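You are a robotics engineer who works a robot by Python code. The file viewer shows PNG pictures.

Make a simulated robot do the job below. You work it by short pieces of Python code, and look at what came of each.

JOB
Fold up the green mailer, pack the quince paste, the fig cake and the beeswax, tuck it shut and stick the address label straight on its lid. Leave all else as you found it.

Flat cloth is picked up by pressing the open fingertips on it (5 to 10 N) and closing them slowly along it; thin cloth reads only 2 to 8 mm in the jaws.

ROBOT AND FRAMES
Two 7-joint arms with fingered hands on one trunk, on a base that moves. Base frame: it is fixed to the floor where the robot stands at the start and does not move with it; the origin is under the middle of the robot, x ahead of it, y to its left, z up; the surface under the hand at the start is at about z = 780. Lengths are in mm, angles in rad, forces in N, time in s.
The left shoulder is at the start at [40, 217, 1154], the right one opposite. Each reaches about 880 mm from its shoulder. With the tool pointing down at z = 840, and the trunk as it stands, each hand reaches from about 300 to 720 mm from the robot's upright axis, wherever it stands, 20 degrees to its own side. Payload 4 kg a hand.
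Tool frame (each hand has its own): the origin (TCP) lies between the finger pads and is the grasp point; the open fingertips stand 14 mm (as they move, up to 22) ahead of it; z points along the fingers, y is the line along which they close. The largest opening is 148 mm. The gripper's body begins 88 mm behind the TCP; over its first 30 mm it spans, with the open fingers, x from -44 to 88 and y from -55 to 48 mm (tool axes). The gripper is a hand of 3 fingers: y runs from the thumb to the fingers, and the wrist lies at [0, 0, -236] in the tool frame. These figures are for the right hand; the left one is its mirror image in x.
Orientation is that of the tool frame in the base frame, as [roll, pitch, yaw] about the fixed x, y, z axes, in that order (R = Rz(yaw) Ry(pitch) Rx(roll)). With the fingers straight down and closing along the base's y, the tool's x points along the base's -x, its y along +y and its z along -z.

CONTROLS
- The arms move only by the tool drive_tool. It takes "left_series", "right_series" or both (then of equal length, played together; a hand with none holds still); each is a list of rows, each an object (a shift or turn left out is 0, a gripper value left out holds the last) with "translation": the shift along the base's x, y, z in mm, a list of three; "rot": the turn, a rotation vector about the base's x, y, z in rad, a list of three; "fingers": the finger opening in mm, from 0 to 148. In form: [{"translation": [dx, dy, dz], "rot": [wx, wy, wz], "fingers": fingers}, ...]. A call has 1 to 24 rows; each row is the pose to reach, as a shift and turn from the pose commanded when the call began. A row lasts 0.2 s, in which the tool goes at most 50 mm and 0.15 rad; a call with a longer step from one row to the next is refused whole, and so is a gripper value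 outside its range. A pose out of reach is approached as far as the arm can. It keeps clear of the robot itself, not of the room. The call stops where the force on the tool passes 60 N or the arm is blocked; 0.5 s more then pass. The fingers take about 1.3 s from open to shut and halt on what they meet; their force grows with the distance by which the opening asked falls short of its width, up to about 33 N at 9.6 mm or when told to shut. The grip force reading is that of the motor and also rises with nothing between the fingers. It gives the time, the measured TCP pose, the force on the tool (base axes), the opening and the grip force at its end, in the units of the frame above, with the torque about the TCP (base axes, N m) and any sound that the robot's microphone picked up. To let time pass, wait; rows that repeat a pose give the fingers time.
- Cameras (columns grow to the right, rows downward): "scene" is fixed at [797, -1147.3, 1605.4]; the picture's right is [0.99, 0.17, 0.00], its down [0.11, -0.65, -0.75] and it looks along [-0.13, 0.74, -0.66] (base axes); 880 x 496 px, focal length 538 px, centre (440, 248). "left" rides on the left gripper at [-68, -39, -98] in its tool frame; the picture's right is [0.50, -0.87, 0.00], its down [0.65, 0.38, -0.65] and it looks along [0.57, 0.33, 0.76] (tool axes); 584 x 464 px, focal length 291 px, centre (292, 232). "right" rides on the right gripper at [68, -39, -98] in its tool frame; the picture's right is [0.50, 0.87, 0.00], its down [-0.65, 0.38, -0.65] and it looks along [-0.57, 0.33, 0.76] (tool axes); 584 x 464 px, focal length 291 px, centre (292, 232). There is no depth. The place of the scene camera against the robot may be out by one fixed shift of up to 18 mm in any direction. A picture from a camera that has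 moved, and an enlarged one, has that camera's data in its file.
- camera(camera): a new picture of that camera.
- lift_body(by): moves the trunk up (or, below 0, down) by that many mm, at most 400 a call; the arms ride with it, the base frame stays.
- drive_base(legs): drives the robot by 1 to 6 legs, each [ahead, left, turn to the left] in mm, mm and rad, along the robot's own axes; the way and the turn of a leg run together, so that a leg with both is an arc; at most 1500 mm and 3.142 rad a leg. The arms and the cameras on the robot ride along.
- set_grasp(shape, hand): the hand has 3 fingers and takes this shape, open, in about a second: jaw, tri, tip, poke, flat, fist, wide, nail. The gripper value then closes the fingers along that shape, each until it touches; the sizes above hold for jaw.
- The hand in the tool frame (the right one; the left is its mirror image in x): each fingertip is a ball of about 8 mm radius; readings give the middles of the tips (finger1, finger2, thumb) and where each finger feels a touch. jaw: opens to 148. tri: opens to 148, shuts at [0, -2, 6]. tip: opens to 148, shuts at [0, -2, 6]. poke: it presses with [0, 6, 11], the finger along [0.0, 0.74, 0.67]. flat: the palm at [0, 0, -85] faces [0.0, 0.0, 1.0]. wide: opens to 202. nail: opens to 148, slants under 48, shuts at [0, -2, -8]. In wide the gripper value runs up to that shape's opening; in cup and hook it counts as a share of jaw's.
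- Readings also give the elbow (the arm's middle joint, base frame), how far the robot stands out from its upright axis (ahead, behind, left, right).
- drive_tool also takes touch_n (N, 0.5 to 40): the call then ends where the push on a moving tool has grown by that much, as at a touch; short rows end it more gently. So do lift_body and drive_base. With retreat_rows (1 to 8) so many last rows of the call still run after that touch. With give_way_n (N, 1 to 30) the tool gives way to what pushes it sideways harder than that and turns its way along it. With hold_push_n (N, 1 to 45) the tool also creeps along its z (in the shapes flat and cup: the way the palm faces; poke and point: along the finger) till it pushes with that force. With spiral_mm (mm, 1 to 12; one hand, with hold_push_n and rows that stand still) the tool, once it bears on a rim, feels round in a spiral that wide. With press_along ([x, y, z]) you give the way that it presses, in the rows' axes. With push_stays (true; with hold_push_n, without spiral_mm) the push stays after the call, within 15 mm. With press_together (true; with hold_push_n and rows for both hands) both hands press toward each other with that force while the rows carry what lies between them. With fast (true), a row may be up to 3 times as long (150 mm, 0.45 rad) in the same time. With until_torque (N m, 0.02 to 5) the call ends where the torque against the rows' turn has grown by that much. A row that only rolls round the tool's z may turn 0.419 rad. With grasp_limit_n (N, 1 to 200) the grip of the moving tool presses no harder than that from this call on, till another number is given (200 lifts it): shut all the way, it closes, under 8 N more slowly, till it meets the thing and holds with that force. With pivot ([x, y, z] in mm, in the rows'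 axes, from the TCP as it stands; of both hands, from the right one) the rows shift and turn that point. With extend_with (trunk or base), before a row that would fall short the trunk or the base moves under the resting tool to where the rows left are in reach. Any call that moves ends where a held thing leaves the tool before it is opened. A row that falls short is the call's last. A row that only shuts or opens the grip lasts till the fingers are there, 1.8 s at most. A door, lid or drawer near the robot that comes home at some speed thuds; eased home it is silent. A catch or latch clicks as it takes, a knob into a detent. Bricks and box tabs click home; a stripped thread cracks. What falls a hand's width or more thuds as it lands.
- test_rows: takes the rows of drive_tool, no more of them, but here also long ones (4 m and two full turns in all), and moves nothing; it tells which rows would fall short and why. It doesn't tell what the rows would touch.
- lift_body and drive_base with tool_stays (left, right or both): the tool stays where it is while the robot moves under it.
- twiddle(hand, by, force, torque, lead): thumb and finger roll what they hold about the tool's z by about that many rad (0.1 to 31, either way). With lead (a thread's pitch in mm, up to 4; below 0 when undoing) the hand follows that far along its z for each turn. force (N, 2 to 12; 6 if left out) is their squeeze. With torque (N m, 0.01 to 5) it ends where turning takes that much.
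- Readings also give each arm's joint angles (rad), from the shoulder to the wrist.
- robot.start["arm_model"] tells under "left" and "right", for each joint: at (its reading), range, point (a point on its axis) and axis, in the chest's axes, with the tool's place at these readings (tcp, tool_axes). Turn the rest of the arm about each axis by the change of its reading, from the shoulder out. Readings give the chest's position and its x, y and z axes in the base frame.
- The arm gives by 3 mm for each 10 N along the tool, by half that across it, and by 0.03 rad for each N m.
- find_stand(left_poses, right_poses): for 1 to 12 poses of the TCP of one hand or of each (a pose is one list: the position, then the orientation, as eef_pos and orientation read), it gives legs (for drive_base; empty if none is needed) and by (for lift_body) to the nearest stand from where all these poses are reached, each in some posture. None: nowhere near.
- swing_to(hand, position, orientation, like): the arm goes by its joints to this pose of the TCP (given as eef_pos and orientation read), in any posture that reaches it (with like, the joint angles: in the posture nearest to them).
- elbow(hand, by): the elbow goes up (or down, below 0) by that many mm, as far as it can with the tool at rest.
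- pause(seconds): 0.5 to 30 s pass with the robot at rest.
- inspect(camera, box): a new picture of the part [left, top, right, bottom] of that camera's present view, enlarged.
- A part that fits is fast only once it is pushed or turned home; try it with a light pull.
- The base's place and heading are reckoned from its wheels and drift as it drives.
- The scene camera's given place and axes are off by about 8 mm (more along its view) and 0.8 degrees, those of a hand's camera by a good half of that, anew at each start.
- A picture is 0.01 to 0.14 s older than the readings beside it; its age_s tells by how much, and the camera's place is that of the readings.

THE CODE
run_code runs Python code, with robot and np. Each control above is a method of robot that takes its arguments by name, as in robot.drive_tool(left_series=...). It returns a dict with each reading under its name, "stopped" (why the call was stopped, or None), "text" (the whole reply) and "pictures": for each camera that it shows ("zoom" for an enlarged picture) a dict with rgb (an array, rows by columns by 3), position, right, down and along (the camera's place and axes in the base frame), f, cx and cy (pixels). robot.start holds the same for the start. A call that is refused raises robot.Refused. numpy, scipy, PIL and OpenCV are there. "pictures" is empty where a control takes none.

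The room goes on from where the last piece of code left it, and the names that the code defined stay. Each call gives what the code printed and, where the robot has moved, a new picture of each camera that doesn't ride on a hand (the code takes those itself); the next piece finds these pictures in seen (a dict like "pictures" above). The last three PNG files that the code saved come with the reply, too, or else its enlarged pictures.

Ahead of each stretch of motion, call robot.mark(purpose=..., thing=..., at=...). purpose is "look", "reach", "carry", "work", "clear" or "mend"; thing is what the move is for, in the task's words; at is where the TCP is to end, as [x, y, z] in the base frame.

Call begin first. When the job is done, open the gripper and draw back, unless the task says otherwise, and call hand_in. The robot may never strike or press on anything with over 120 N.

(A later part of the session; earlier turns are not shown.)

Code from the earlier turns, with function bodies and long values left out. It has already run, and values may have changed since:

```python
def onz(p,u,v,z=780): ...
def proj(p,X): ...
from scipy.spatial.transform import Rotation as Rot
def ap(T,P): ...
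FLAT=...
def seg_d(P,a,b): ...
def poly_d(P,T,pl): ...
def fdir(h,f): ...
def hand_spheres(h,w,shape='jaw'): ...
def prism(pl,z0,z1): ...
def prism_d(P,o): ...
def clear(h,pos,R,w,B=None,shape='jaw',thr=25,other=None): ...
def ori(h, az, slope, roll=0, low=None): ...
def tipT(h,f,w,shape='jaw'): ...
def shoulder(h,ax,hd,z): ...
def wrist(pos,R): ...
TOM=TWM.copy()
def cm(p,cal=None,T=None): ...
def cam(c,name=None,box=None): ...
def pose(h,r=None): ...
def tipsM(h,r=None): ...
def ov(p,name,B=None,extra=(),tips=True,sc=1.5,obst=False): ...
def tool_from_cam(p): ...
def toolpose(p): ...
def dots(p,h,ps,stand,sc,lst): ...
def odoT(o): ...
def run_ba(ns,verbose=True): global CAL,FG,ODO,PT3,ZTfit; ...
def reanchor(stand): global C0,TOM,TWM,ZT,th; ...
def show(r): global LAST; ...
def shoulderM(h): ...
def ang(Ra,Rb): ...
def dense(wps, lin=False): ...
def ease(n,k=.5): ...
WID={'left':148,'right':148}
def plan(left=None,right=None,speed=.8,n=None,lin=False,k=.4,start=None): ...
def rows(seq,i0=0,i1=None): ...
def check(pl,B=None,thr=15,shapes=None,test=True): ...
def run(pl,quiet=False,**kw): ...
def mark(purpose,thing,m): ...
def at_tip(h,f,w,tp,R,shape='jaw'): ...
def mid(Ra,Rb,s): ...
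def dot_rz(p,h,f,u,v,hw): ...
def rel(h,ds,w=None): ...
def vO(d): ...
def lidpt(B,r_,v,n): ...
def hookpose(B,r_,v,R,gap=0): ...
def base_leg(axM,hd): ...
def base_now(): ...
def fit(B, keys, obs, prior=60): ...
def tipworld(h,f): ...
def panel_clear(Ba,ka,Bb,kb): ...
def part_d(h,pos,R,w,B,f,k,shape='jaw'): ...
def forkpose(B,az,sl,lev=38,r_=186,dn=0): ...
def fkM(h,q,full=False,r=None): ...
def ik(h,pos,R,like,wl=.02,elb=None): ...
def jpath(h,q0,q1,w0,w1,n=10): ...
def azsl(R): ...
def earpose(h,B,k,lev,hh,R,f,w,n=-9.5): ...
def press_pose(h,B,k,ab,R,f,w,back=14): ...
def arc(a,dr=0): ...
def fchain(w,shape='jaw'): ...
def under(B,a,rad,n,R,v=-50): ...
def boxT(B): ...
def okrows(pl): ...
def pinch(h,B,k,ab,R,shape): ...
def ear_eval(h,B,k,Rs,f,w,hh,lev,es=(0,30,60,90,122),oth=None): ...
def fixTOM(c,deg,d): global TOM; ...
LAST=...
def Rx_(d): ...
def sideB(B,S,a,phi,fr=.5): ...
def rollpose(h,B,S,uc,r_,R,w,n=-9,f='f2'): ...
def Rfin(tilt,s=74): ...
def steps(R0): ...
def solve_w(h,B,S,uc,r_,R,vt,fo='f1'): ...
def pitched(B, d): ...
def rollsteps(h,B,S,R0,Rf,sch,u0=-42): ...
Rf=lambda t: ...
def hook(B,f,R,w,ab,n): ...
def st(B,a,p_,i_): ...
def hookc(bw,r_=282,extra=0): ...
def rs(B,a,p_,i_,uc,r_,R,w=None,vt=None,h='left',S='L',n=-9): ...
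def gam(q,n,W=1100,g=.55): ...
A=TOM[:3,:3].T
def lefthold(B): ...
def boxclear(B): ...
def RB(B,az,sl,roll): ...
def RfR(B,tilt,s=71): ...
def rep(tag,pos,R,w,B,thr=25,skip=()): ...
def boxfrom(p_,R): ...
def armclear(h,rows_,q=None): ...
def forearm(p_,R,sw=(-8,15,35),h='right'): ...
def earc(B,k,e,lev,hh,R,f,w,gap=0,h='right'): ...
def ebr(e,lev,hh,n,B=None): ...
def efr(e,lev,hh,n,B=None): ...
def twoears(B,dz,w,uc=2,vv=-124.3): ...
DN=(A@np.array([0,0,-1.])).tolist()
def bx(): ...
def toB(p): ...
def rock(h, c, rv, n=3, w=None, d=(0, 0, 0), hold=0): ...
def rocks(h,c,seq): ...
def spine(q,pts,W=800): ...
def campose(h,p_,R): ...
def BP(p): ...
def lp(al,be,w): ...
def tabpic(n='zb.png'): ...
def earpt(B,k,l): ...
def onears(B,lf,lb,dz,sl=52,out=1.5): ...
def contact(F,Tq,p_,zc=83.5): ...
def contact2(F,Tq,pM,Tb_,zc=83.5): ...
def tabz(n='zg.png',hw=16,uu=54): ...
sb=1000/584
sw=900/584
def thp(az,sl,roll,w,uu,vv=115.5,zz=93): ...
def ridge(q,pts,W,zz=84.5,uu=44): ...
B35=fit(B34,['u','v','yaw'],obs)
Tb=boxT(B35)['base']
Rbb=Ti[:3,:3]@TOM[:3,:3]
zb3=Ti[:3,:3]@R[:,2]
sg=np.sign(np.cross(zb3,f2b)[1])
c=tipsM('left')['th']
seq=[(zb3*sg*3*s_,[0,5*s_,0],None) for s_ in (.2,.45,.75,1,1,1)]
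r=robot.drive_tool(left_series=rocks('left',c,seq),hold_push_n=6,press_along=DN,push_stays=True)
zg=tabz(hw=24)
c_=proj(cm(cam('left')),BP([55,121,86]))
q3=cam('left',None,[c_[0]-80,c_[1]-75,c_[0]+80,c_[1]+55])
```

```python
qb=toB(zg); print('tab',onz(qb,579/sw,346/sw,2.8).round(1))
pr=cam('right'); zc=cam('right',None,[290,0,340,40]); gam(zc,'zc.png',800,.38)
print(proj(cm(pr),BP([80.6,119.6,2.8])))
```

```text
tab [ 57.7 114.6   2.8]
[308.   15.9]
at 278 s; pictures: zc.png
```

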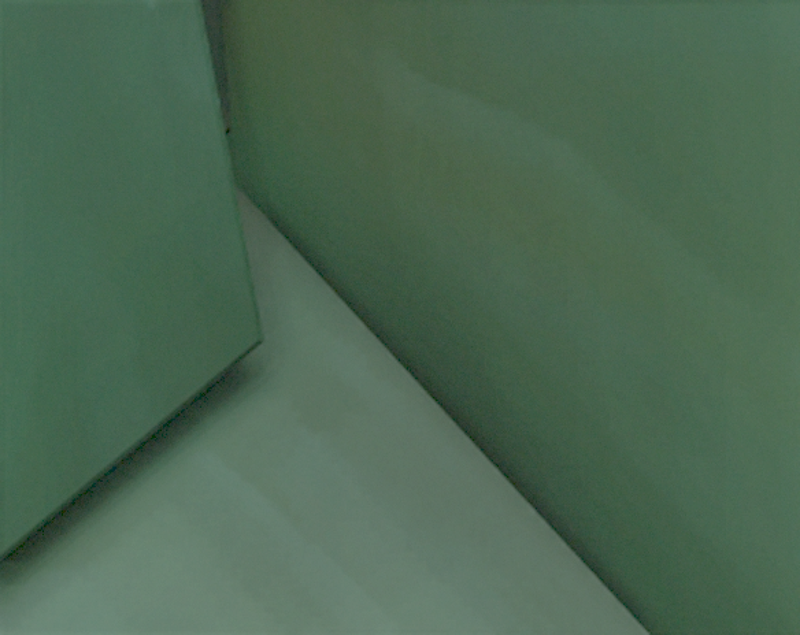

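```python
qb=toB(zc); s_=800/584; print('ear corner',onz(qb,229/s_,130/s_,4.6).round(1))
qb=toB(q3); print('base corner',onz(qb,152/sb,298/sb,0.5).round(1),ridge(q3,[(680,138),(340,790)],1000,83.5)); spine(q3,[(590,94),(680,138)],W=1000)
d_=Tb[:3,:3]@[1,3,0]; B36=dict(B35,u=B35['u']+d_[0],v=B35['v']+d_[1],pL=70,iL=106.5)
p_,R=pose('left'); P,Rr,N=hand_spheres('left',72); P=P@R.T+p_; m=np.where(N=='f2')[0]
T=boxT(B36); print((poly_d(P[m],T['iL'],FLAT['iL'])-Rr[m]).round(), ap(np.linalg.inv(T['base']),P[m]).round())
pr=cam('right'); gam(pr,'rg.png'); pl=cam('left'); gam(pl,'lg.png')
F=Rbb@np.array(LAST['left_wrist_force']); Tq=Rbb@np.array(LAST['left_ft_torque']); print(F,Tq*1000)
```

```text
ear corner [ 81.3 124.2   4.6]
base corner [ 85.  126.1   0.5] (np.float64(119.1), [[80.3, 119.2, 83.5], [32.1, 119.1, 83.5]])
spine [[78.0, 126.9, 85.2], [78.0, 120.9, 87.0]] tilt 17.4
[23. 16. 10.  4.  2.  2.  4.  2.  0. -2. -3. -6. -8.] [[-69. 107. 119.]
 [-67. 106. 111.]
 [-64. 105. 103.]
 [-62. 104.  95.]
 [-60. 103.  87.]
 [-58. 102.  79.]
 [-55. 101.  71.]
 [-50. 103.  66.]
 [-45. 104.  60.]
 [-39. 106.  55.]
 [-34. 107.  50.]
 [-28. 110.  46.]
 [-22. 112.  42.]]
[ -0.2 -14.1   6.7] [-213.3 -273.9 -110. ]
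at 278 s; pictures: rg.png, lg.png
```

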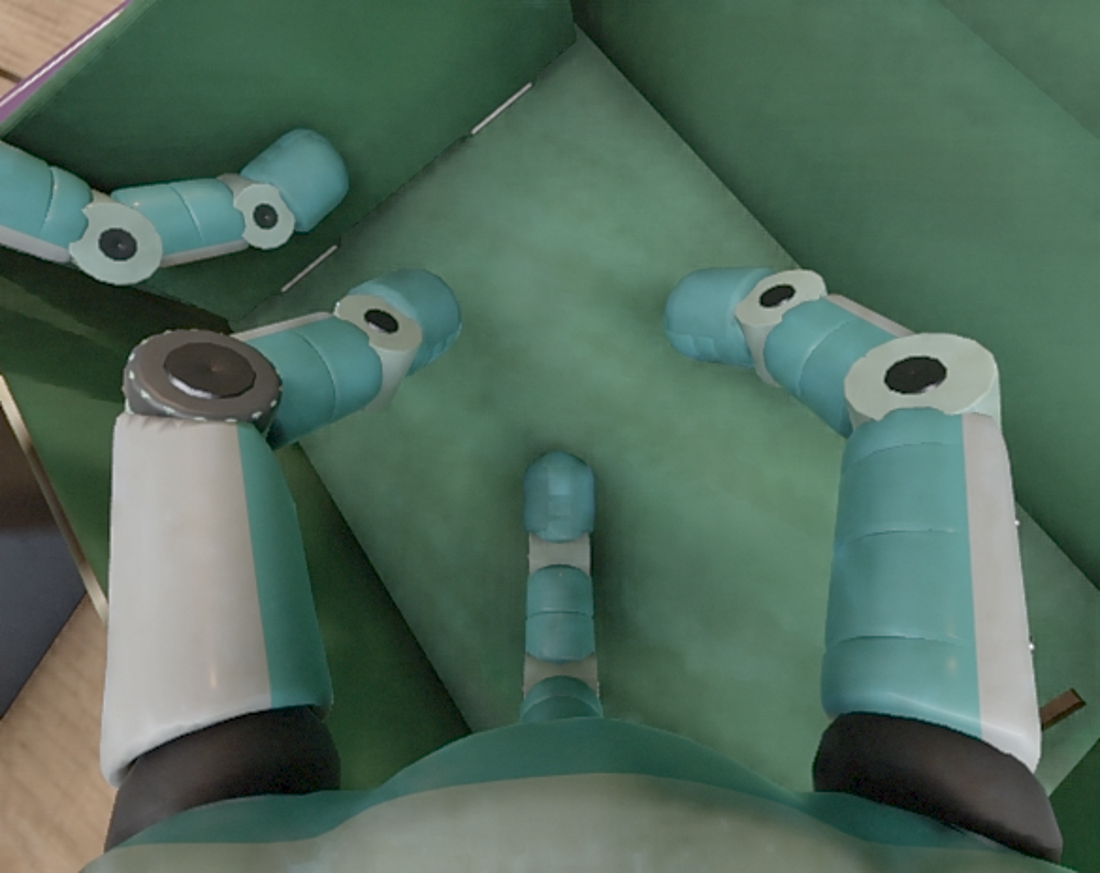

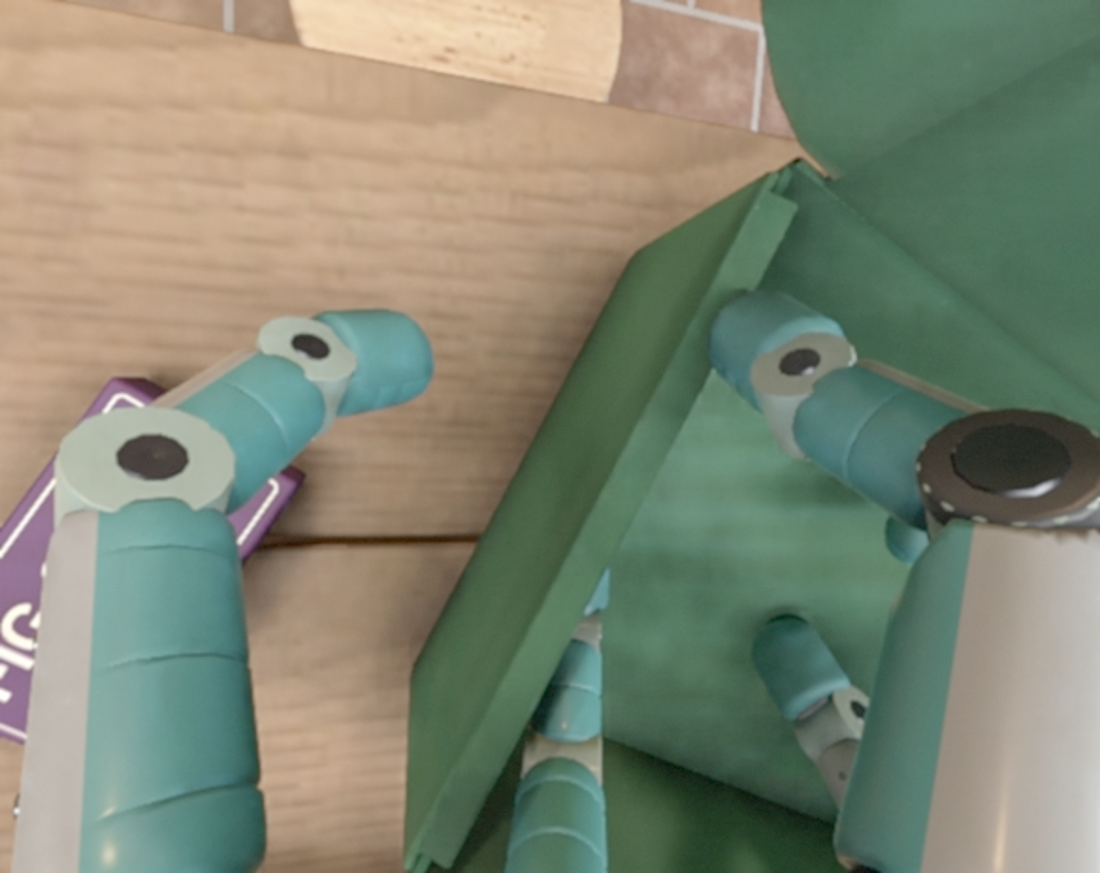

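```python
d_=Tb[:3,:3]@[1,1.5,0]; B36=dict(B35,u=B35['u']+d_[0],v=B35['v']+d_[1],pL=64,iL=108); Tb=boxT(B36)['base']; Ti=np.linalg.inv(Tb); Rbb=Ti[:3,:3]@TOM[:3,:3]; B26=B34=B36
oR=('right',*pose('right'),55,'jaw'); bx()
for az,sl,roll,w,uu in [(0,40,3,86,52),(0,42,3,86,52),(0,44,3,92,55),(0,38,3,80,50),(-4,42,1,86,55)]:
    pq,Rq,_=thp(az,sl,roll,w,uu,vv=118.5,zz=91)
    q_,e_=ik('left',pq,Rq,np.array(LAST['left_joint angles']))
    print((az,sl,roll,w),ap(Ti,pq).round(),[ap(Ti,pq+Rq@tipT('left',f,12)).round().tolist() for f in ('f1','f2')],np.round(q_,1),[c_ for c_ in clear('left',pq,Rq,w,B36,thr=18,other=oR) if c_[1] not in('thtip',)][:6])
print(fchain(86))
```

```text
left tcp [9.1, 137.0, 67.8] {'f1': [9.3, 172.6, 66.5], 'f2': [-13.3, 108.3, 39.8], 'th': [46.8, 114.5, 85.0]}
right tcp [2.6, 8.9, 40.7] {'f1': [38.4, 3.5, 43.9], 'f2': [-12.9, -1.3, 12.3], 'th': [-11.1, 39.1, 56.2]}
(0, 40, 3, 86) [ 15. 121.  56.] [[15.0, 134.0, 47.0], [14.0, 109.0, 46.0]] [ 1.6  0.8 -1.9  1.3 -2.   0.5  0.3] [(10, 'palm', 'fw'), (11, 'palm', 'iL'), (11, 'palm', 'pL'), (12, 'wrist', 'iL'), (12, 'wrist', 'pL'), (15, 'wrist', 'sL')]
(0, 42, 3, 86) [ 13. 121.  57.] [[14.0, 134.0, 48.0], [13.0, 109.0, 47.0]] [ 1.6  0.8 -1.9  1.3 -1.9  0.6  0.2] [(14, 'palm', 'fw'), (14, 'palm', 'iL'), (14, 'palm', 'pL'), (16, 'wrist', 'iL'), (16, 'wrist', 'pL'), (18, 'f2', 'other')]
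(0, 44, 3, 92) [ 13. 121.  56.] [[13.0, 134.0, 48.0], [12.0, 110.0, 47.0]] [ 1.6  0.7 -1.9  1.3 -1.9  0.6  0.2] [(16, 'palm', 'iL'), (16, 'palm', 'pL'), (17, 'f2', 'other'), (17, 'palm', 'fw')]
(0, 38, 3, 80) [ 16. 121.  57.] [[17.0, 133.0, 48.0], [16.0, 109.0, 47.0]] [ 1.5  0.8 -1.8  1.3 -2.1  0.5  0.3] [(8, 'palm', 'fw'), (9, 'palm', 'iL'), (9, 'palm', 'pL'), (9, 'wrist', 'iL'), (9, 'wrist', 'pL'), (12, 'wrist', 'sL')]
(-4, 42, 1, 86) [ 17. 122.  57.] [[17.0, 134.0, 48.0], [15.0, 110.0, 48.0]] [ 1.6  0.7 -1.9  1.3 -1.7  0.5  0. ] [(11, 'palm', 'iL'), (11, 'palm', 'pL'), (16, 'f2', 'iL'), (16, 'f2', 'pL'), (16, 'palm', 'fw'), (17, 'palm', 'sL')]
[array([ 38., -90.]), array([ 60.8, -44.8]), array([ 58.4, -14.4]), array([51.,  6.])]
at 278 s; pictures: none, as the robot has not moved
```

```python
hv=thp(0,42,3,96,55,vv=118.5,zz=99); p_,R=pose('left'); comp=Tb[:3,:3]@[0,-6,3]
PL=plan(left=[(p_+Tb[:3,:3]@[0,-9,12],mid(R,hv[1],.25),80),(hv[0]+comp+[0,0,6],mid(R,hv[1],.8),92),(hv[0]+comp,hv[1],96)],n=6)
check(PL,B36,thr=6)
mark('reach','green mailer: left wall, thumb on the ridge and fingers on its faces',hv[0])
r=run(PL); bx(); p_,R=pose('left'); print(np.degrees(Ti[:3,:3]@Rot.from_matrix(hv[1]@R.T).as_rotvec()))
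pl=cam('left'); ov(pl,'lo.png',B36,sc=1.8); c_=proj(cm(pl),BP([58,118,86])); q3=cam('left',None,[c_[0]-90,c_[1]-75,c_[0]+70,c_[1]+55]); gam(q3,'b.png',1000,.5)
```

```text
rows 6
left reach max 567 [((-10, 0), ('f2', 'iL')), ((-9, 0), ('thtip', 'iL')), ((-8, 0), ('thtip', 'pL')), ((-5, 0), ('f2tip', 'eFL')), ((-5, 1), ('f2tip', 'iL')), ((-3, 0), ('thtip', 'eBL')), ((-2, 0), ('f2tip', 'sL')), ((-2, 0), ('thtip', 'sL')), ((0, 0), ('f2', 'pL'))]
every row is in reach
t 280.7 stopped: None
  left [ 12.3 279.6  59.3] F [0.  0.3 0.5] w 94.8 g 0.1 q [1.67, 0.76, -1.96, 1.35, -1.93, 0.57, 0.27] elb [-376.  493.  298.]
  right [-43.9 179.8  42.1] F [ 0.9  1.1 24.5] w 56.2 g 0.1 q [1.68, -0.09, -2.14, 1.06, -1.84, 0.39, -0.18] elb [-362. -120.  307.]
   ['right_still pressing with: 24', 'right_touch: [-, [-34.5, 24.7, 10.2], -]', "left joints allow a turn about the tool's z of: [3.316, -3.491]"]
left tcp [11.7, 124.6, 59.3] {'f1': [-1.2, 174.6, 37.0], 'f2': [-4.0, 78.3, 32.4], 'th': [54.7, 120.8, 95.9]}
right tcp [3.5, 10.4, 42.1] {'f1': [39.2, 4.9, 45.4], 'f2': [-12.9, -2.4, 11.9], 'th': [-10.3, 40.6, 57.5]}
[-0.3 -1.1 -0.2]
at 281 s; pictures: scene, lo.png, b.png
```

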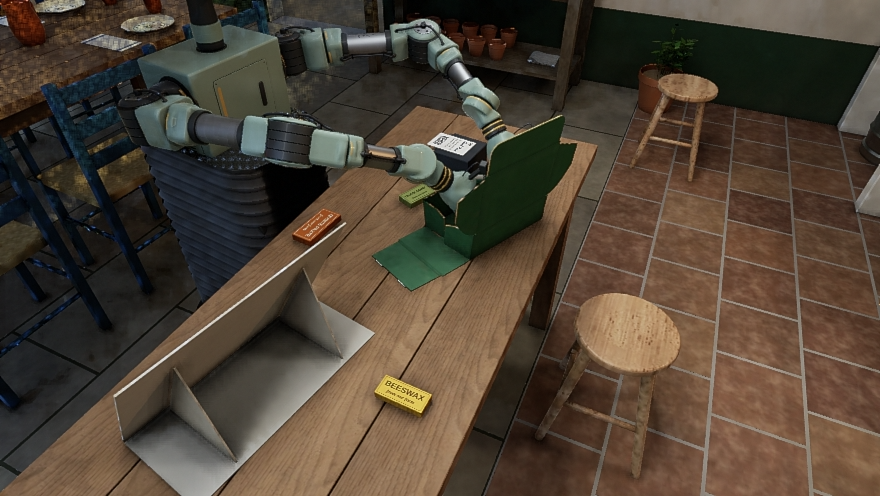

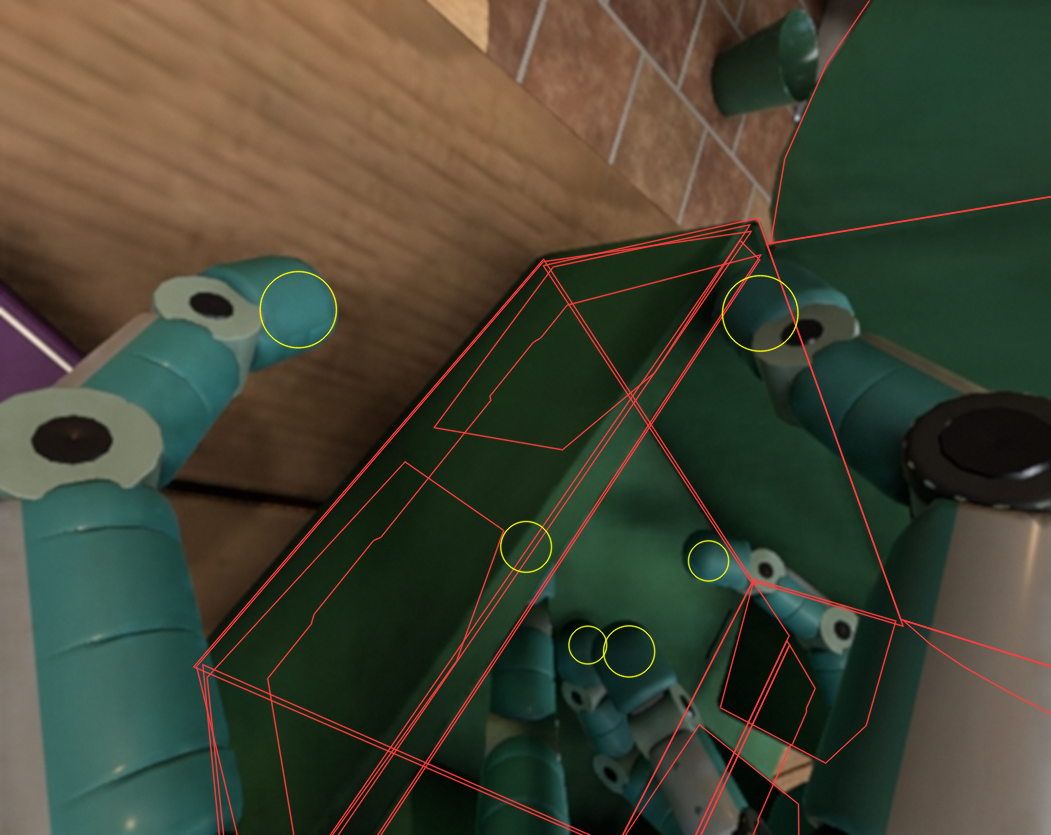

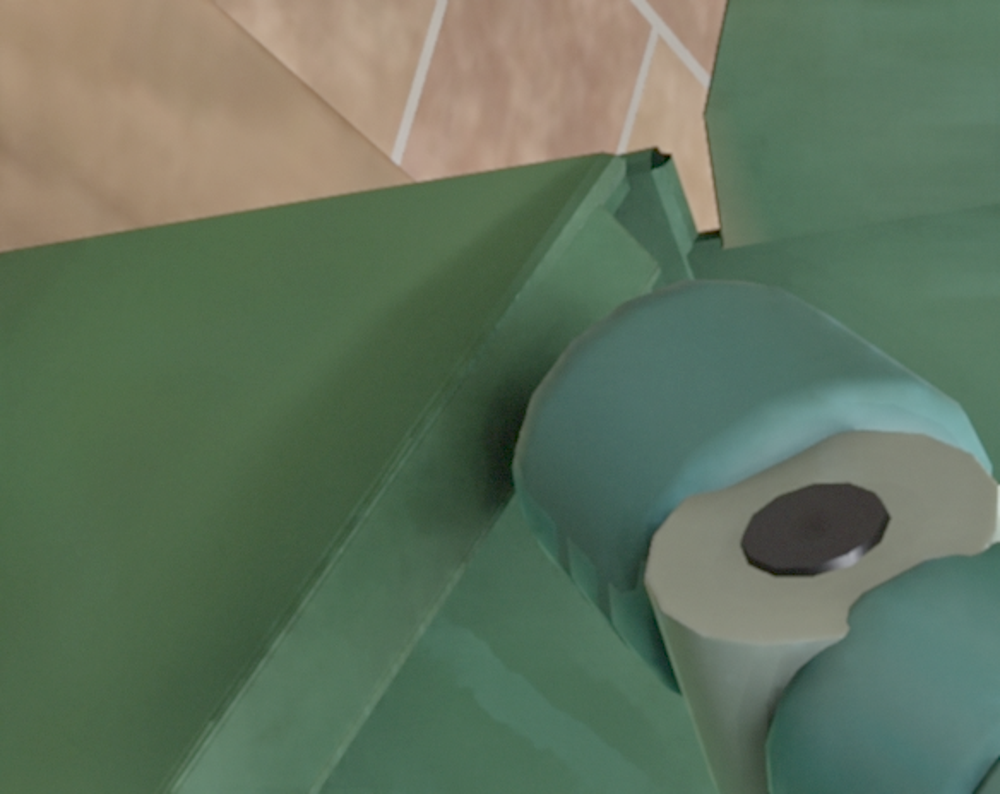

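```python
for zz in (83.5,84.5,85.5): print(zz,ridge(q3,[(657,262),(310,790)],1000,zz,55))
spine(q3,[(604,205),(657,262)],W=1000); print(toB(q3)['position'])
```

```text
83.5 (np.float64(118.6), [[78.5, 118.8, 83.5], [27.5, 118.4, 83.5]])
84.5 (np.float64(119.7), [[77.0, 119.8, 84.5], [26.7, 119.5, 84.5]])
85.5 (np.float64(120.7), [[75.5, 120.9, 85.5], [26.0, 120.5, 85.5]])
spine [[78.0, 124.4, 81.5], [78.0, 119.1, 83.8]] tilt 23.2
[-25.7 193.6 154.9]
at 281 s; pictures: none, as the robot has not moved
```

```python
mark('work','green mailer: press the left tabs into their slots',pose('left')[0]-[0,0,8])
r=robot.drive_tool(left_series=rel('left',[Tb[:3,:3]@np.array(d) for d in ([0,-1,-2.5],[0,-1,-5],[0,-1,-7],[0,-1,-9],[0,-1,-11])]),touch_n=5); show(r); bx()
r=robot.drive_tool(left_series=[dict(translation=(A@np.array([0,0,z_])).tolist(),fingers=w_) for z_,w_ in ((-1,70),(-2,45),(-3,20),(-3,0),(-3,0),(-3,0))],grasp_limit_n=26); WID['left']=0; show(r); bx()
print(LAST['left_fingertips'])
zg=tabz(hw=24); pl=cam('left'); gam(pl,'lg.png')
print([l for l in r['text'].split('\n') if 'sound' in l or 'click' in l or 'heard' in l])
```

```text
t 282.6 stopped: stopped in row 5 (left hand): the force on the tool changed by as much as was asked; the commanded pose now lies on the row's line, as far along as the tool got
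  left [ 13.1 278.1  54.8] F [-0.4  0.5  4.5] w 96.3 g 0.1 q [1.65, 0.76, -1.96, 1.35, -1.96, 0.56, 0.3] elb [-375.  491.  293.]
  right [-43.9 179.5  42. ] F [ 2.   1.3 24. ] w 56.2 g 0.1 q [1.67, -0.09, -2.14, 1.06, -1.84, 0.39, -0.18] elb [-364. -123.  306.]
   ['left_touch: [-, -, [1.1, -52.4, 9.8]]', 'right_still pressing with: 24', 'right_touch: [-, [-33.8, 25.8, 9.4], -]', "left joints allow a turn about the tool's z of: [3.491, -3.491]", "stopped in row 5 (left hand): the force on the tool changed by as much as was asked; the commanded pose now lies on the row's line, as far along as the tool got"]
left tcp [13.1, 123.6, 54.8] {'f1': [0.3, 173.6, 32.5], 'f2': [-2.4, 77.2, 27.7], 'th': [56.4, 120.3, 93.2]}
right tcp [3.7, 10.2, 42.0] {'f1': [39.4, 4.7, 45.3], 'f2': [-12.7, -2.6, 11.8], 'th': [-10.1, 40.4, 57.4]}
t 285.0 stopped: None
  left [ 11.9 279.3  51.6] F [-1.4  1.   3.2] w 56.1 g 0.7 q [1.65, 0.76, -1.95, 1.35, -1.96, 0.55, 0.3] elb [-373.  492.  292.]
  right [-44.1 179.5  41.9] F [ 1.9  1.3 23.6] w 55.6 g 0.1 q [1.67, -0.09, -2.14, 1.06, -1.84, 0.39, -0.18] elb [-364. -123.  306.]
   ['left_mean force: [-1.6, 1.16, 3.59]', 'left_touch: [[-2.4, 4.9, 5.9], -, [1.8, -54.1, 9.6]]', 'right_mean force: [1.73, 0.47, 24.05]', 'right_still pressing with: 24', 'right_touch: [-, [-33.9, 24.6, 9.7], -]', "left joints allow a turn about the tool's z of: [3.665, -3.491]"]
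left tcp [11.4, 124.2, 51.6] {'f1': [13.4, 132.9, 45.1], 'f2': [6.9, 105.1, 38.7], 'th': [54.2, 120.6, 91.0]}
right tcp [3.4, 10.0, 41.9] {'f1': [39.2, 4.6, 45.2], 'f2': [-12.8, -2.8, 11.7], 'th': [-10.4, 40.2, 57.4]}
[[-8.5, 3.9, 5.8], [19.7, 11.5, 5.2], [0.4, -58.1, 4.8]]
[]
at 285 s; pictures: scene, zg.png, lg.png
```

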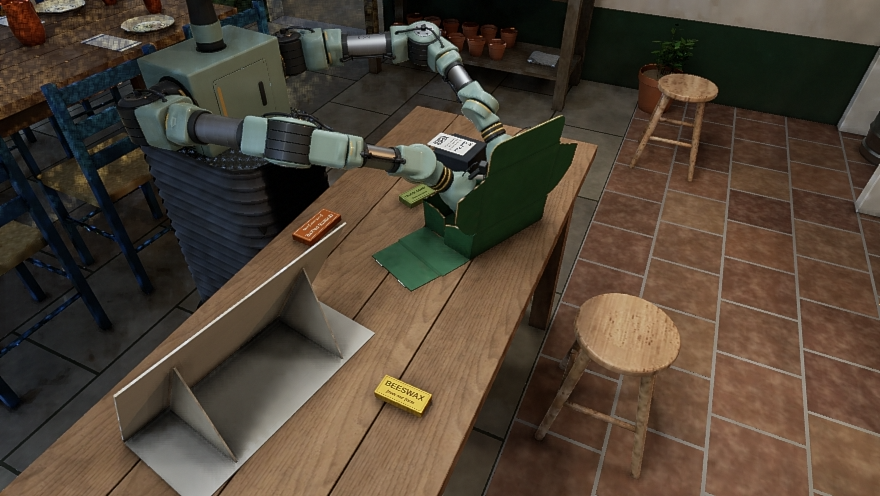

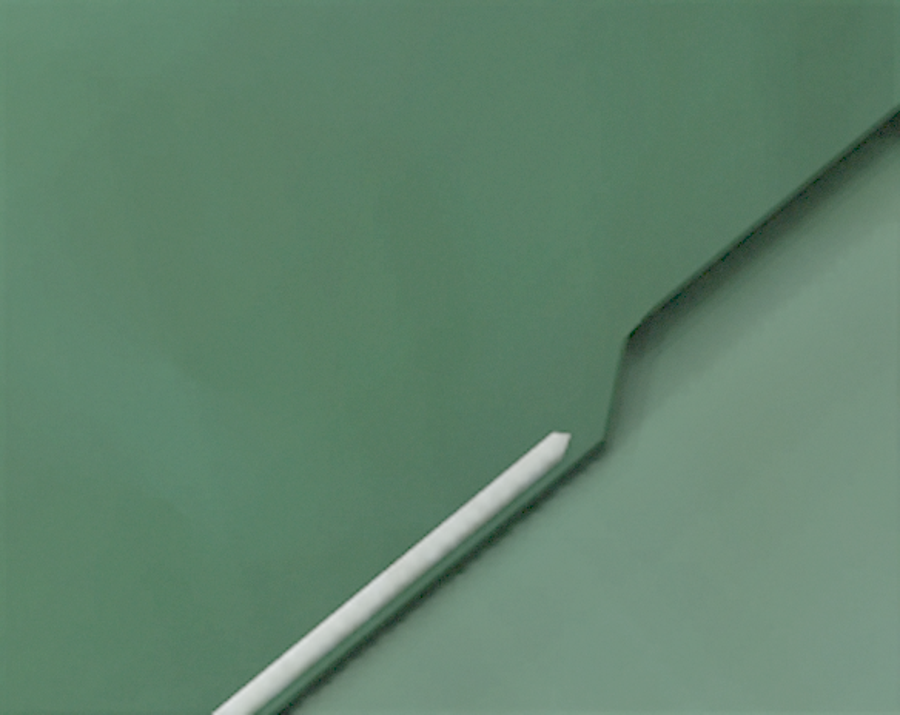

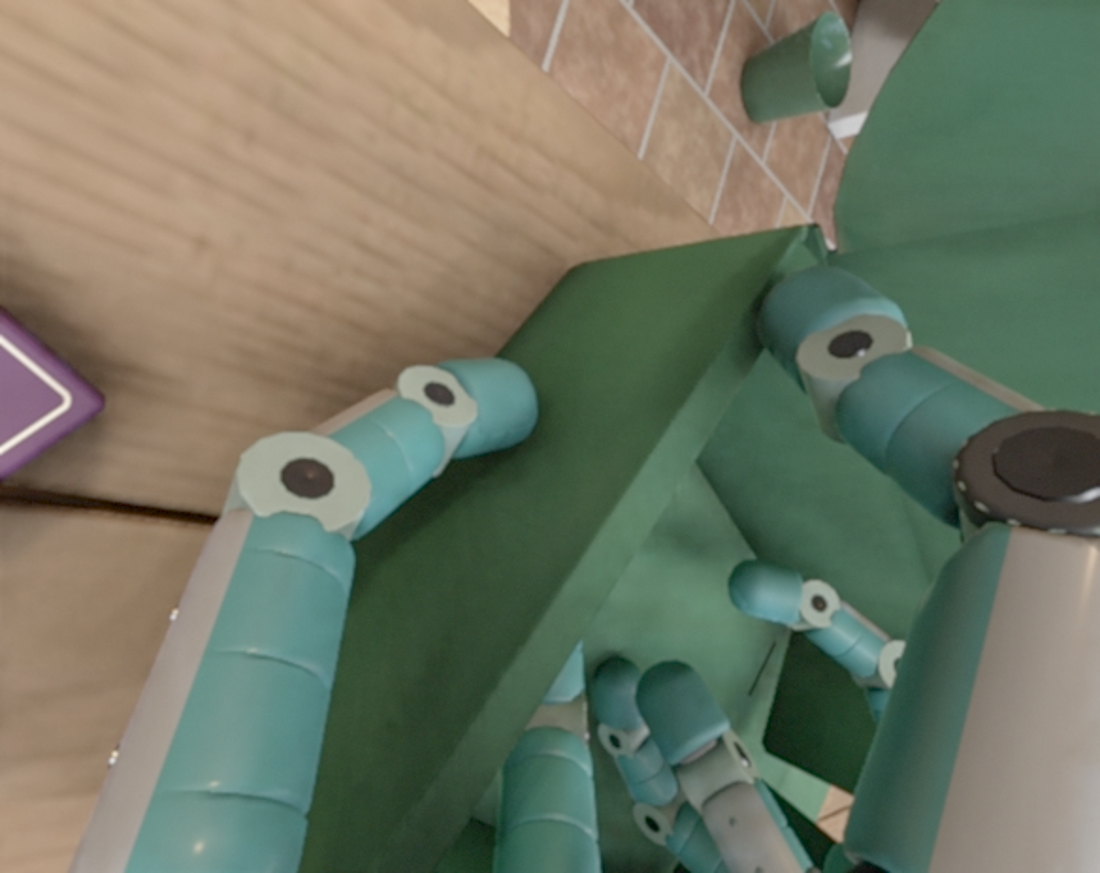

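```python
r=robot.pause(seconds=1.2); LAST=r; show(r); bx()
print(LAST['left_fingertips'])
zg=tabz(hw=24)
print([l for l in r['text'].split('\n') if 'sound' in l or 'click' in l or 'heard' in l])
```

```text
t 286.2 stopped: None
  left [ 13.7 279.4  53.4] F [ 0.2 -0.3  3.9] w 52.9 g 12.0 q [1.65, 0.76, -1.95, 1.35, -1.96, 0.55, 0.3] elb [-373.  492.  292.]
  right [-44.  179.5  42. ] F [ 0.4  1.8 25.1] w 55.6 g 0.1 q [1.67, -0.09, -2.14, 1.06, -1.84, 0.39, -0.18] elb [-364. -123.  306.]
   ['left_mean force: [-0.34, 1.2, 4.04]', 'left_touch: [[-0.7, 3.3, 4.8], [10.8, 9.4, 5.0], [1.8, -52.1, 9.1]]', 'right_mean force: [1.55, 0.59, 24.15]', 'right_still pressing with: 24', 'right_touch: [-, [-34.5, 24.9, 9.8], -]']
left tcp [13.1, 125.0, 53.4] {'f1': [14.0, 132.0, 46.9], 'f2': [11.2, 109.3, 42.1], 'th': [54.6, 122.3, 90.2]}
right tcp [3.5, 10.0, 42.0] {'f1': [39.2, 4.6, 45.3], 'f2': [-12.8, -2.8, 11.8], 'th': [-10.3, 40.3, 57.5]}
[[-6.7, 4.5, 5.1], [16.2, 8.7, 6.1], [-0.2, -55.3, 5.9]]
[]
at 286 s; pictures: scene, zg.png
```

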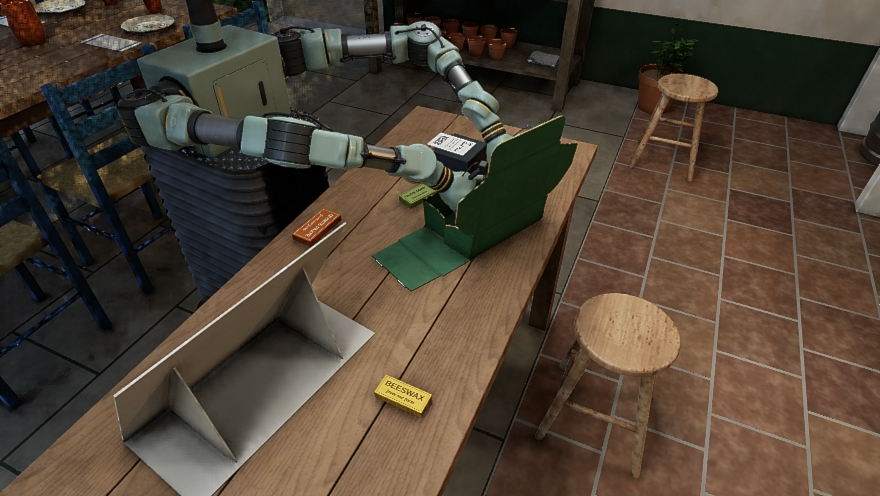

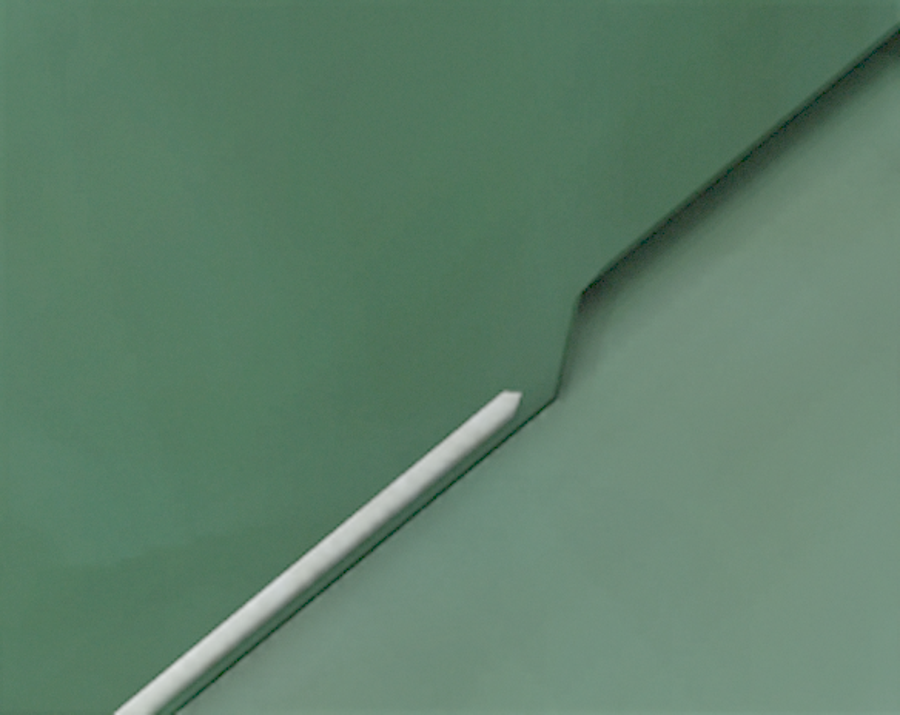

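```python
r=robot.drive_tool(left_series=rel('left',[Tb[:3,:3]@np.array([0,x,0]) for x in (-1.5,-3,-3.5,-3.5,-3.5,-3.5,-3.5,-3.5)],w=0),grasp_limit_n=33); show(r); bx()
print(LAST['left_fingertips'])
zg=tabz(hw=24)
print([l for l in r['text'].split('\n') if 'sound' in l or 'click' in l or 'heard' in l])
```

```text
t 288.4 stopped: None
  left [ 13.2 278.5  51.7] F [2.8 4.5 4.6] w 47.5 g 29.9 q [1.64, 0.76, -1.95, 1.36, -2.0, 0.55, 0.34] elb [-373.  494.  294.]
  right [-44.1 179.6  42. ] F [ 1.3  1.4 24.2] w 55.8 g 0.1 q [1.68, -0.08, -2.14, 1.06, -1.84, 0.39, -0.18] elb [-363. -123.  307.]
   ['left_mean force: [4.03, 2.76, 4.6]', 'left_touch: [[-0.7, 1.9, 5.0], [8.4, 6.7, 4.4], [1.8, -48.0, 8.1]]', 'right_mean force: [1.08, 0.31, 24.62]', 'right_still pressing with: 24', 'right_touch: [-, [-34.3, 25.5, 10.0], -]', "left joints allow a turn about the tool's z of: [3.665, -3.491]"]
left tcp [13.0, 124.0, 51.7] {'f1': [15.4, 131.2, 47.8], 'f2': [11.5, 111.3, 43.7], 'th': [51.4, 122.0, 86.3]}
right tcp [3.4, 10.1, 42.0] {'f1': [39.2, 4.7, 45.2], 'f2': [-12.9, -2.8, 11.8], 'th': [-10.4, 40.4, 57.4]}
[[-7.1, 1.6, 4.4], [13.1, 6.3, 4.1], [-0.2, -51.5, 5.4]]
[]
at 288 s; pictures: scene, zg.png
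```

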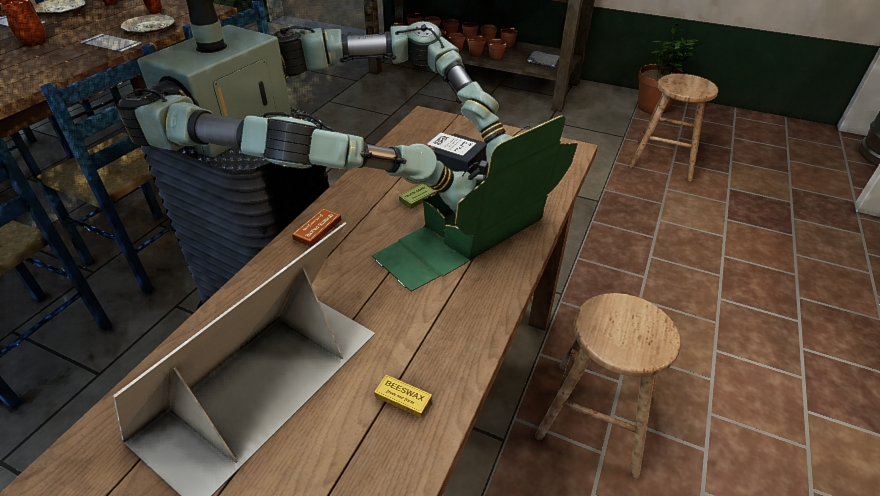

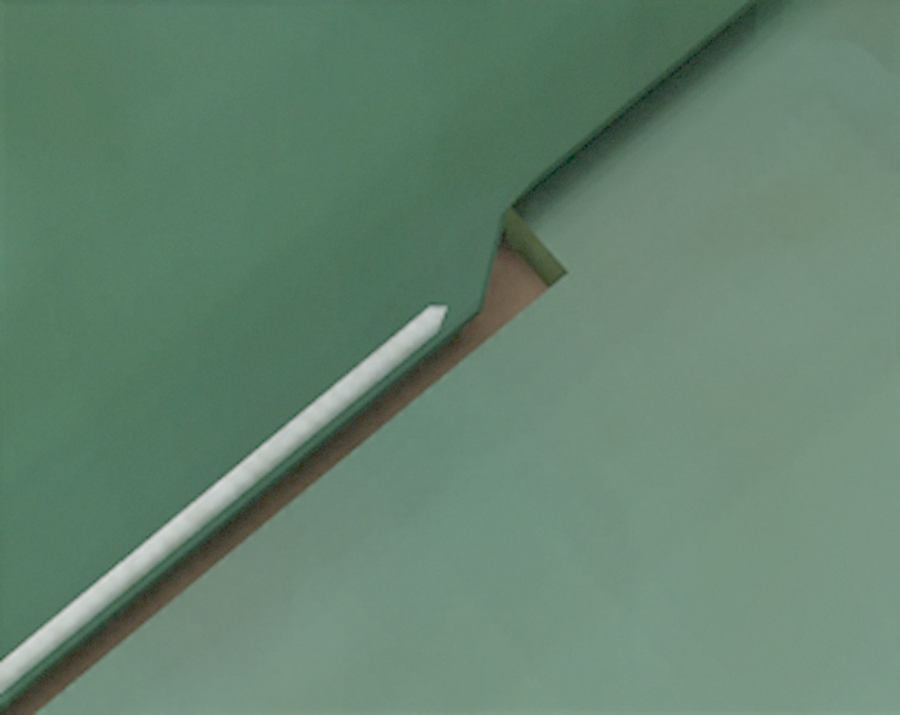

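```python
tp=tipsM('left'); c=(tp['f1']+tp['f2'])/2
seq=[([2.2*s_,0,0],[0,0,1.0*s_],0) for s_ in (0,0,.5,1,1,1)]
r=robot.drive_tool(left_series=rocks('left',c,seq),grasp_limit_n=6); show(r); bx()
print(LAST['left_fingertips'])
zg=tabz(hw=24); pl=cam('left'); c_=proj(cm(pl),BP([58,118,86])); q3=cam('left',None,[c_[0]-90,c_[1]-75,c_[0]+70,c_[1]+55]); gam(q3,'b.png',1000,.5)
```

```text
t 289.9 stopped: None
  left [ 13.1 279.4  54.7] F [3.9 4.7 4.9] w 50.6 g 5.9 q [1.66, 0.75, -1.96, 1.37, -2.05, 0.57, 0.37] elb [-374.  492.  295.]
  right [-44.1 179.6  42. ] F [-0.2 -0.5 23.7] w 55.8 g 0.0 q [1.68, -0.08, -2.14, 1.06, -1.84, 0.39, -0.18] elb [-363. -123.  307.]
   ['left_mean force: [5.12, 2.98, 5.86]', 'left_touch: [[-1.2, 1.3, 5.2], [9.2, 9.3, 5.0], [1.0, -49.9, 9.4]]', 'right_mean force: [0.68, 0.63, 24.81]', 'right_still pressing with: 24', 'right_touch: [-, [-33.7, 24.8, 9.4], -]', "left joints allow a turn about the tool's z of: [3.84, -3.491]"]
left tcp [12.5, 124.8, 54.7] {'f1': [15.2, 131.9, 50.4], 'f2': [10.2, 110.7, 43.9], 'th': [52.7, 121.2, 90.0]}
right tcp [3.4, 10.1, 42.0] {'f1': [39.2, 4.7, 45.2], 'f2': [-12.9, -2.7, 11.8], 'th': [-10.3, 40.4, 57.4]}
[[-6.8, 1.8, 5.1], [14.9, 8.5, 5.1], [0.0, -53.4, 5.8]]
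at 290 s; pictures: scene, zg.png, b.png
```

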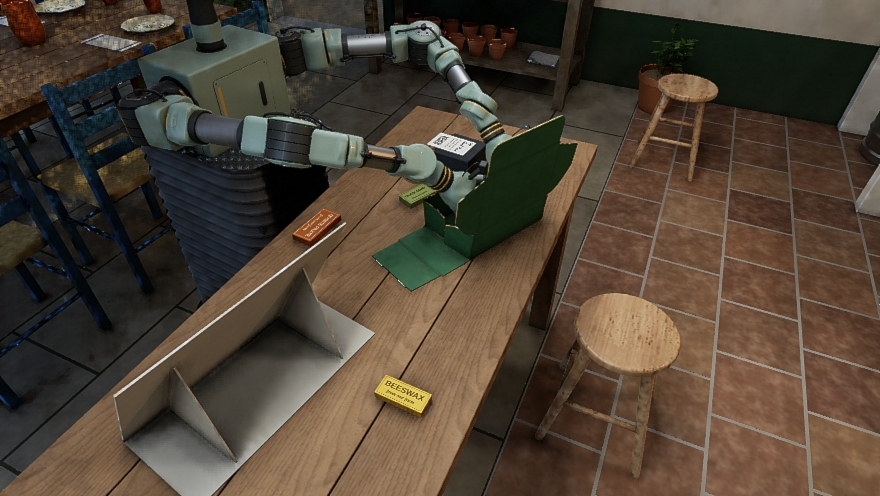

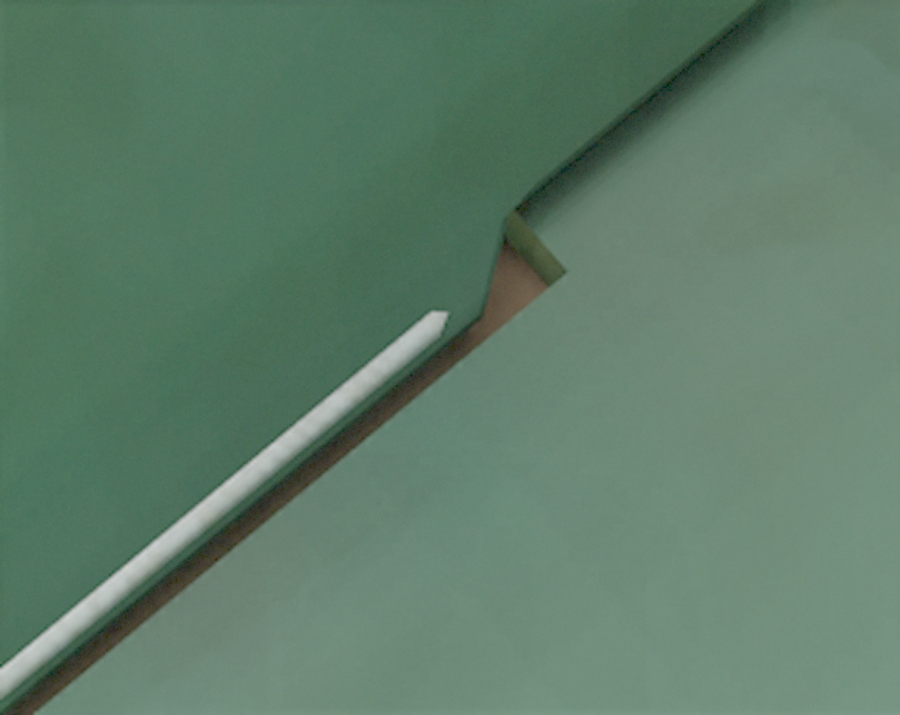

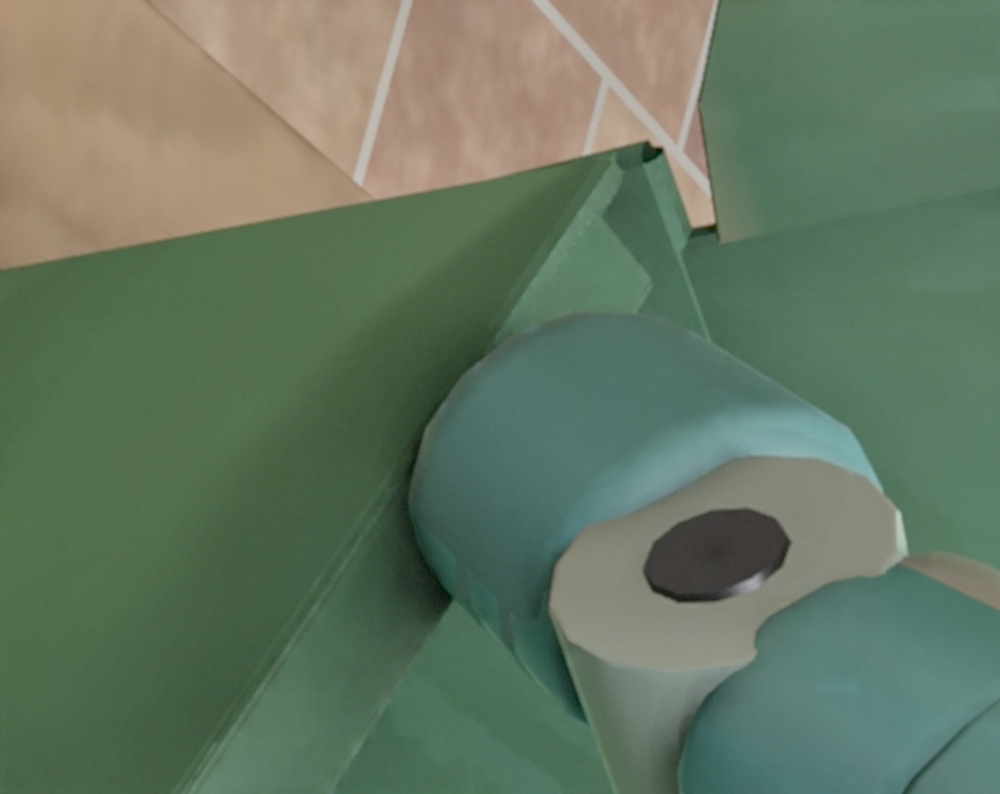

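```python
tp=tipsM('left'); c=(tp['f1']+tp['f2'])/2
seq=[([3.2*s_,0,0],[0,1.5*s_,0],0) for s_ in (.4,.8,1,1)]
r=robot.drive_tool(left_series=rocks('left',c,seq)); bx()
r=robot.drive_tool(left_series=rel('left',[[0,0,0]]*9,w=0),grasp_limit_n=30,hold_push_n=34,press_along=DN,push_stays=True); show(r); bx()
print(LAST['left_fingertips'])
zg=tabz(hw=24); pl=cam('left'); c_=proj(cm(pl),BP([58,118,86])); q3=cam('left',None,[c_[0]-90,c_[1]-75,c_[0]+70,c_[1]+55]); gam(q3,'b.png',1000,.5)
print([l for l in r['text'].split('\n') if 'sound' in l or 'click' in l or 'heard' in l])
```

```text
left tcp [12.5, 124.8, 54.7] {'f1': [15.2, 131.9, 50.4], 'f2': [10.2, 110.7, 43.9], 'th': [52.7, 121.2, 90.0]}
right tcp [3.4, 10.1, 42.0] {'f1': [39.2, 4.7, 45.2], 'f2': [-12.9, -2.7, 11.8], 'th': [-10.3, 40.4, 57.4]}
t 293.0 stopped: None
  left [ 13.  280.9  52.4] F [ 0.  10.3 33.5] w 49.4 g 30.1 q [1.63, 0.75, -1.95, 1.38, -2.19, 0.58, 0.45] elb [-371.  489.  290.]
  right [-45.6 178.6  42.5] F [ 4.5  2.1 23.4] w 55.7 g 0.0 q [1.67, -0.09, -2.14, 1.04, -1.83, 0.39, -0.2] elb [-362. -120.  303.]
   ['left_mean force: [2.43, 7.68, 26.25]', 'left_still pressing with: 34', 'left_touch: [[0.3, -2.4, 3.0], [10.3, 5.8, 6.0], [1.9, -49.7, 6.8]]', 'right_mean force: [3.72, 0.95, 22.73]', 'right_still pressing with: 24', 'right_touch: [-, [-34.6, 24.9, 10.4], -]', "left joints allow a turn about the tool's z of: [4.189, -3.491]"]
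left tcp [11.7, 126.1, 52.4] {'f1': [15.1, 130.1, 52.0], 'f2': [11.3, 111.6, 44.4], 'th': [51.1, 121.1, 88.5]}
right tcp [2.5, 8.6, 42.5] {'f1': [38.2, 3.1, 45.9], 'f2': [-13.7, -4.1, 12.2], 'th': [-11.3, 38.9, 57.9]}
[[-4.0, -1.5, 3.0], [15.4, 4.8, 3.9], [0.0, -53.4, 5.8]]
[]
at 293 s; pictures: scene, zg.png, b.png
```

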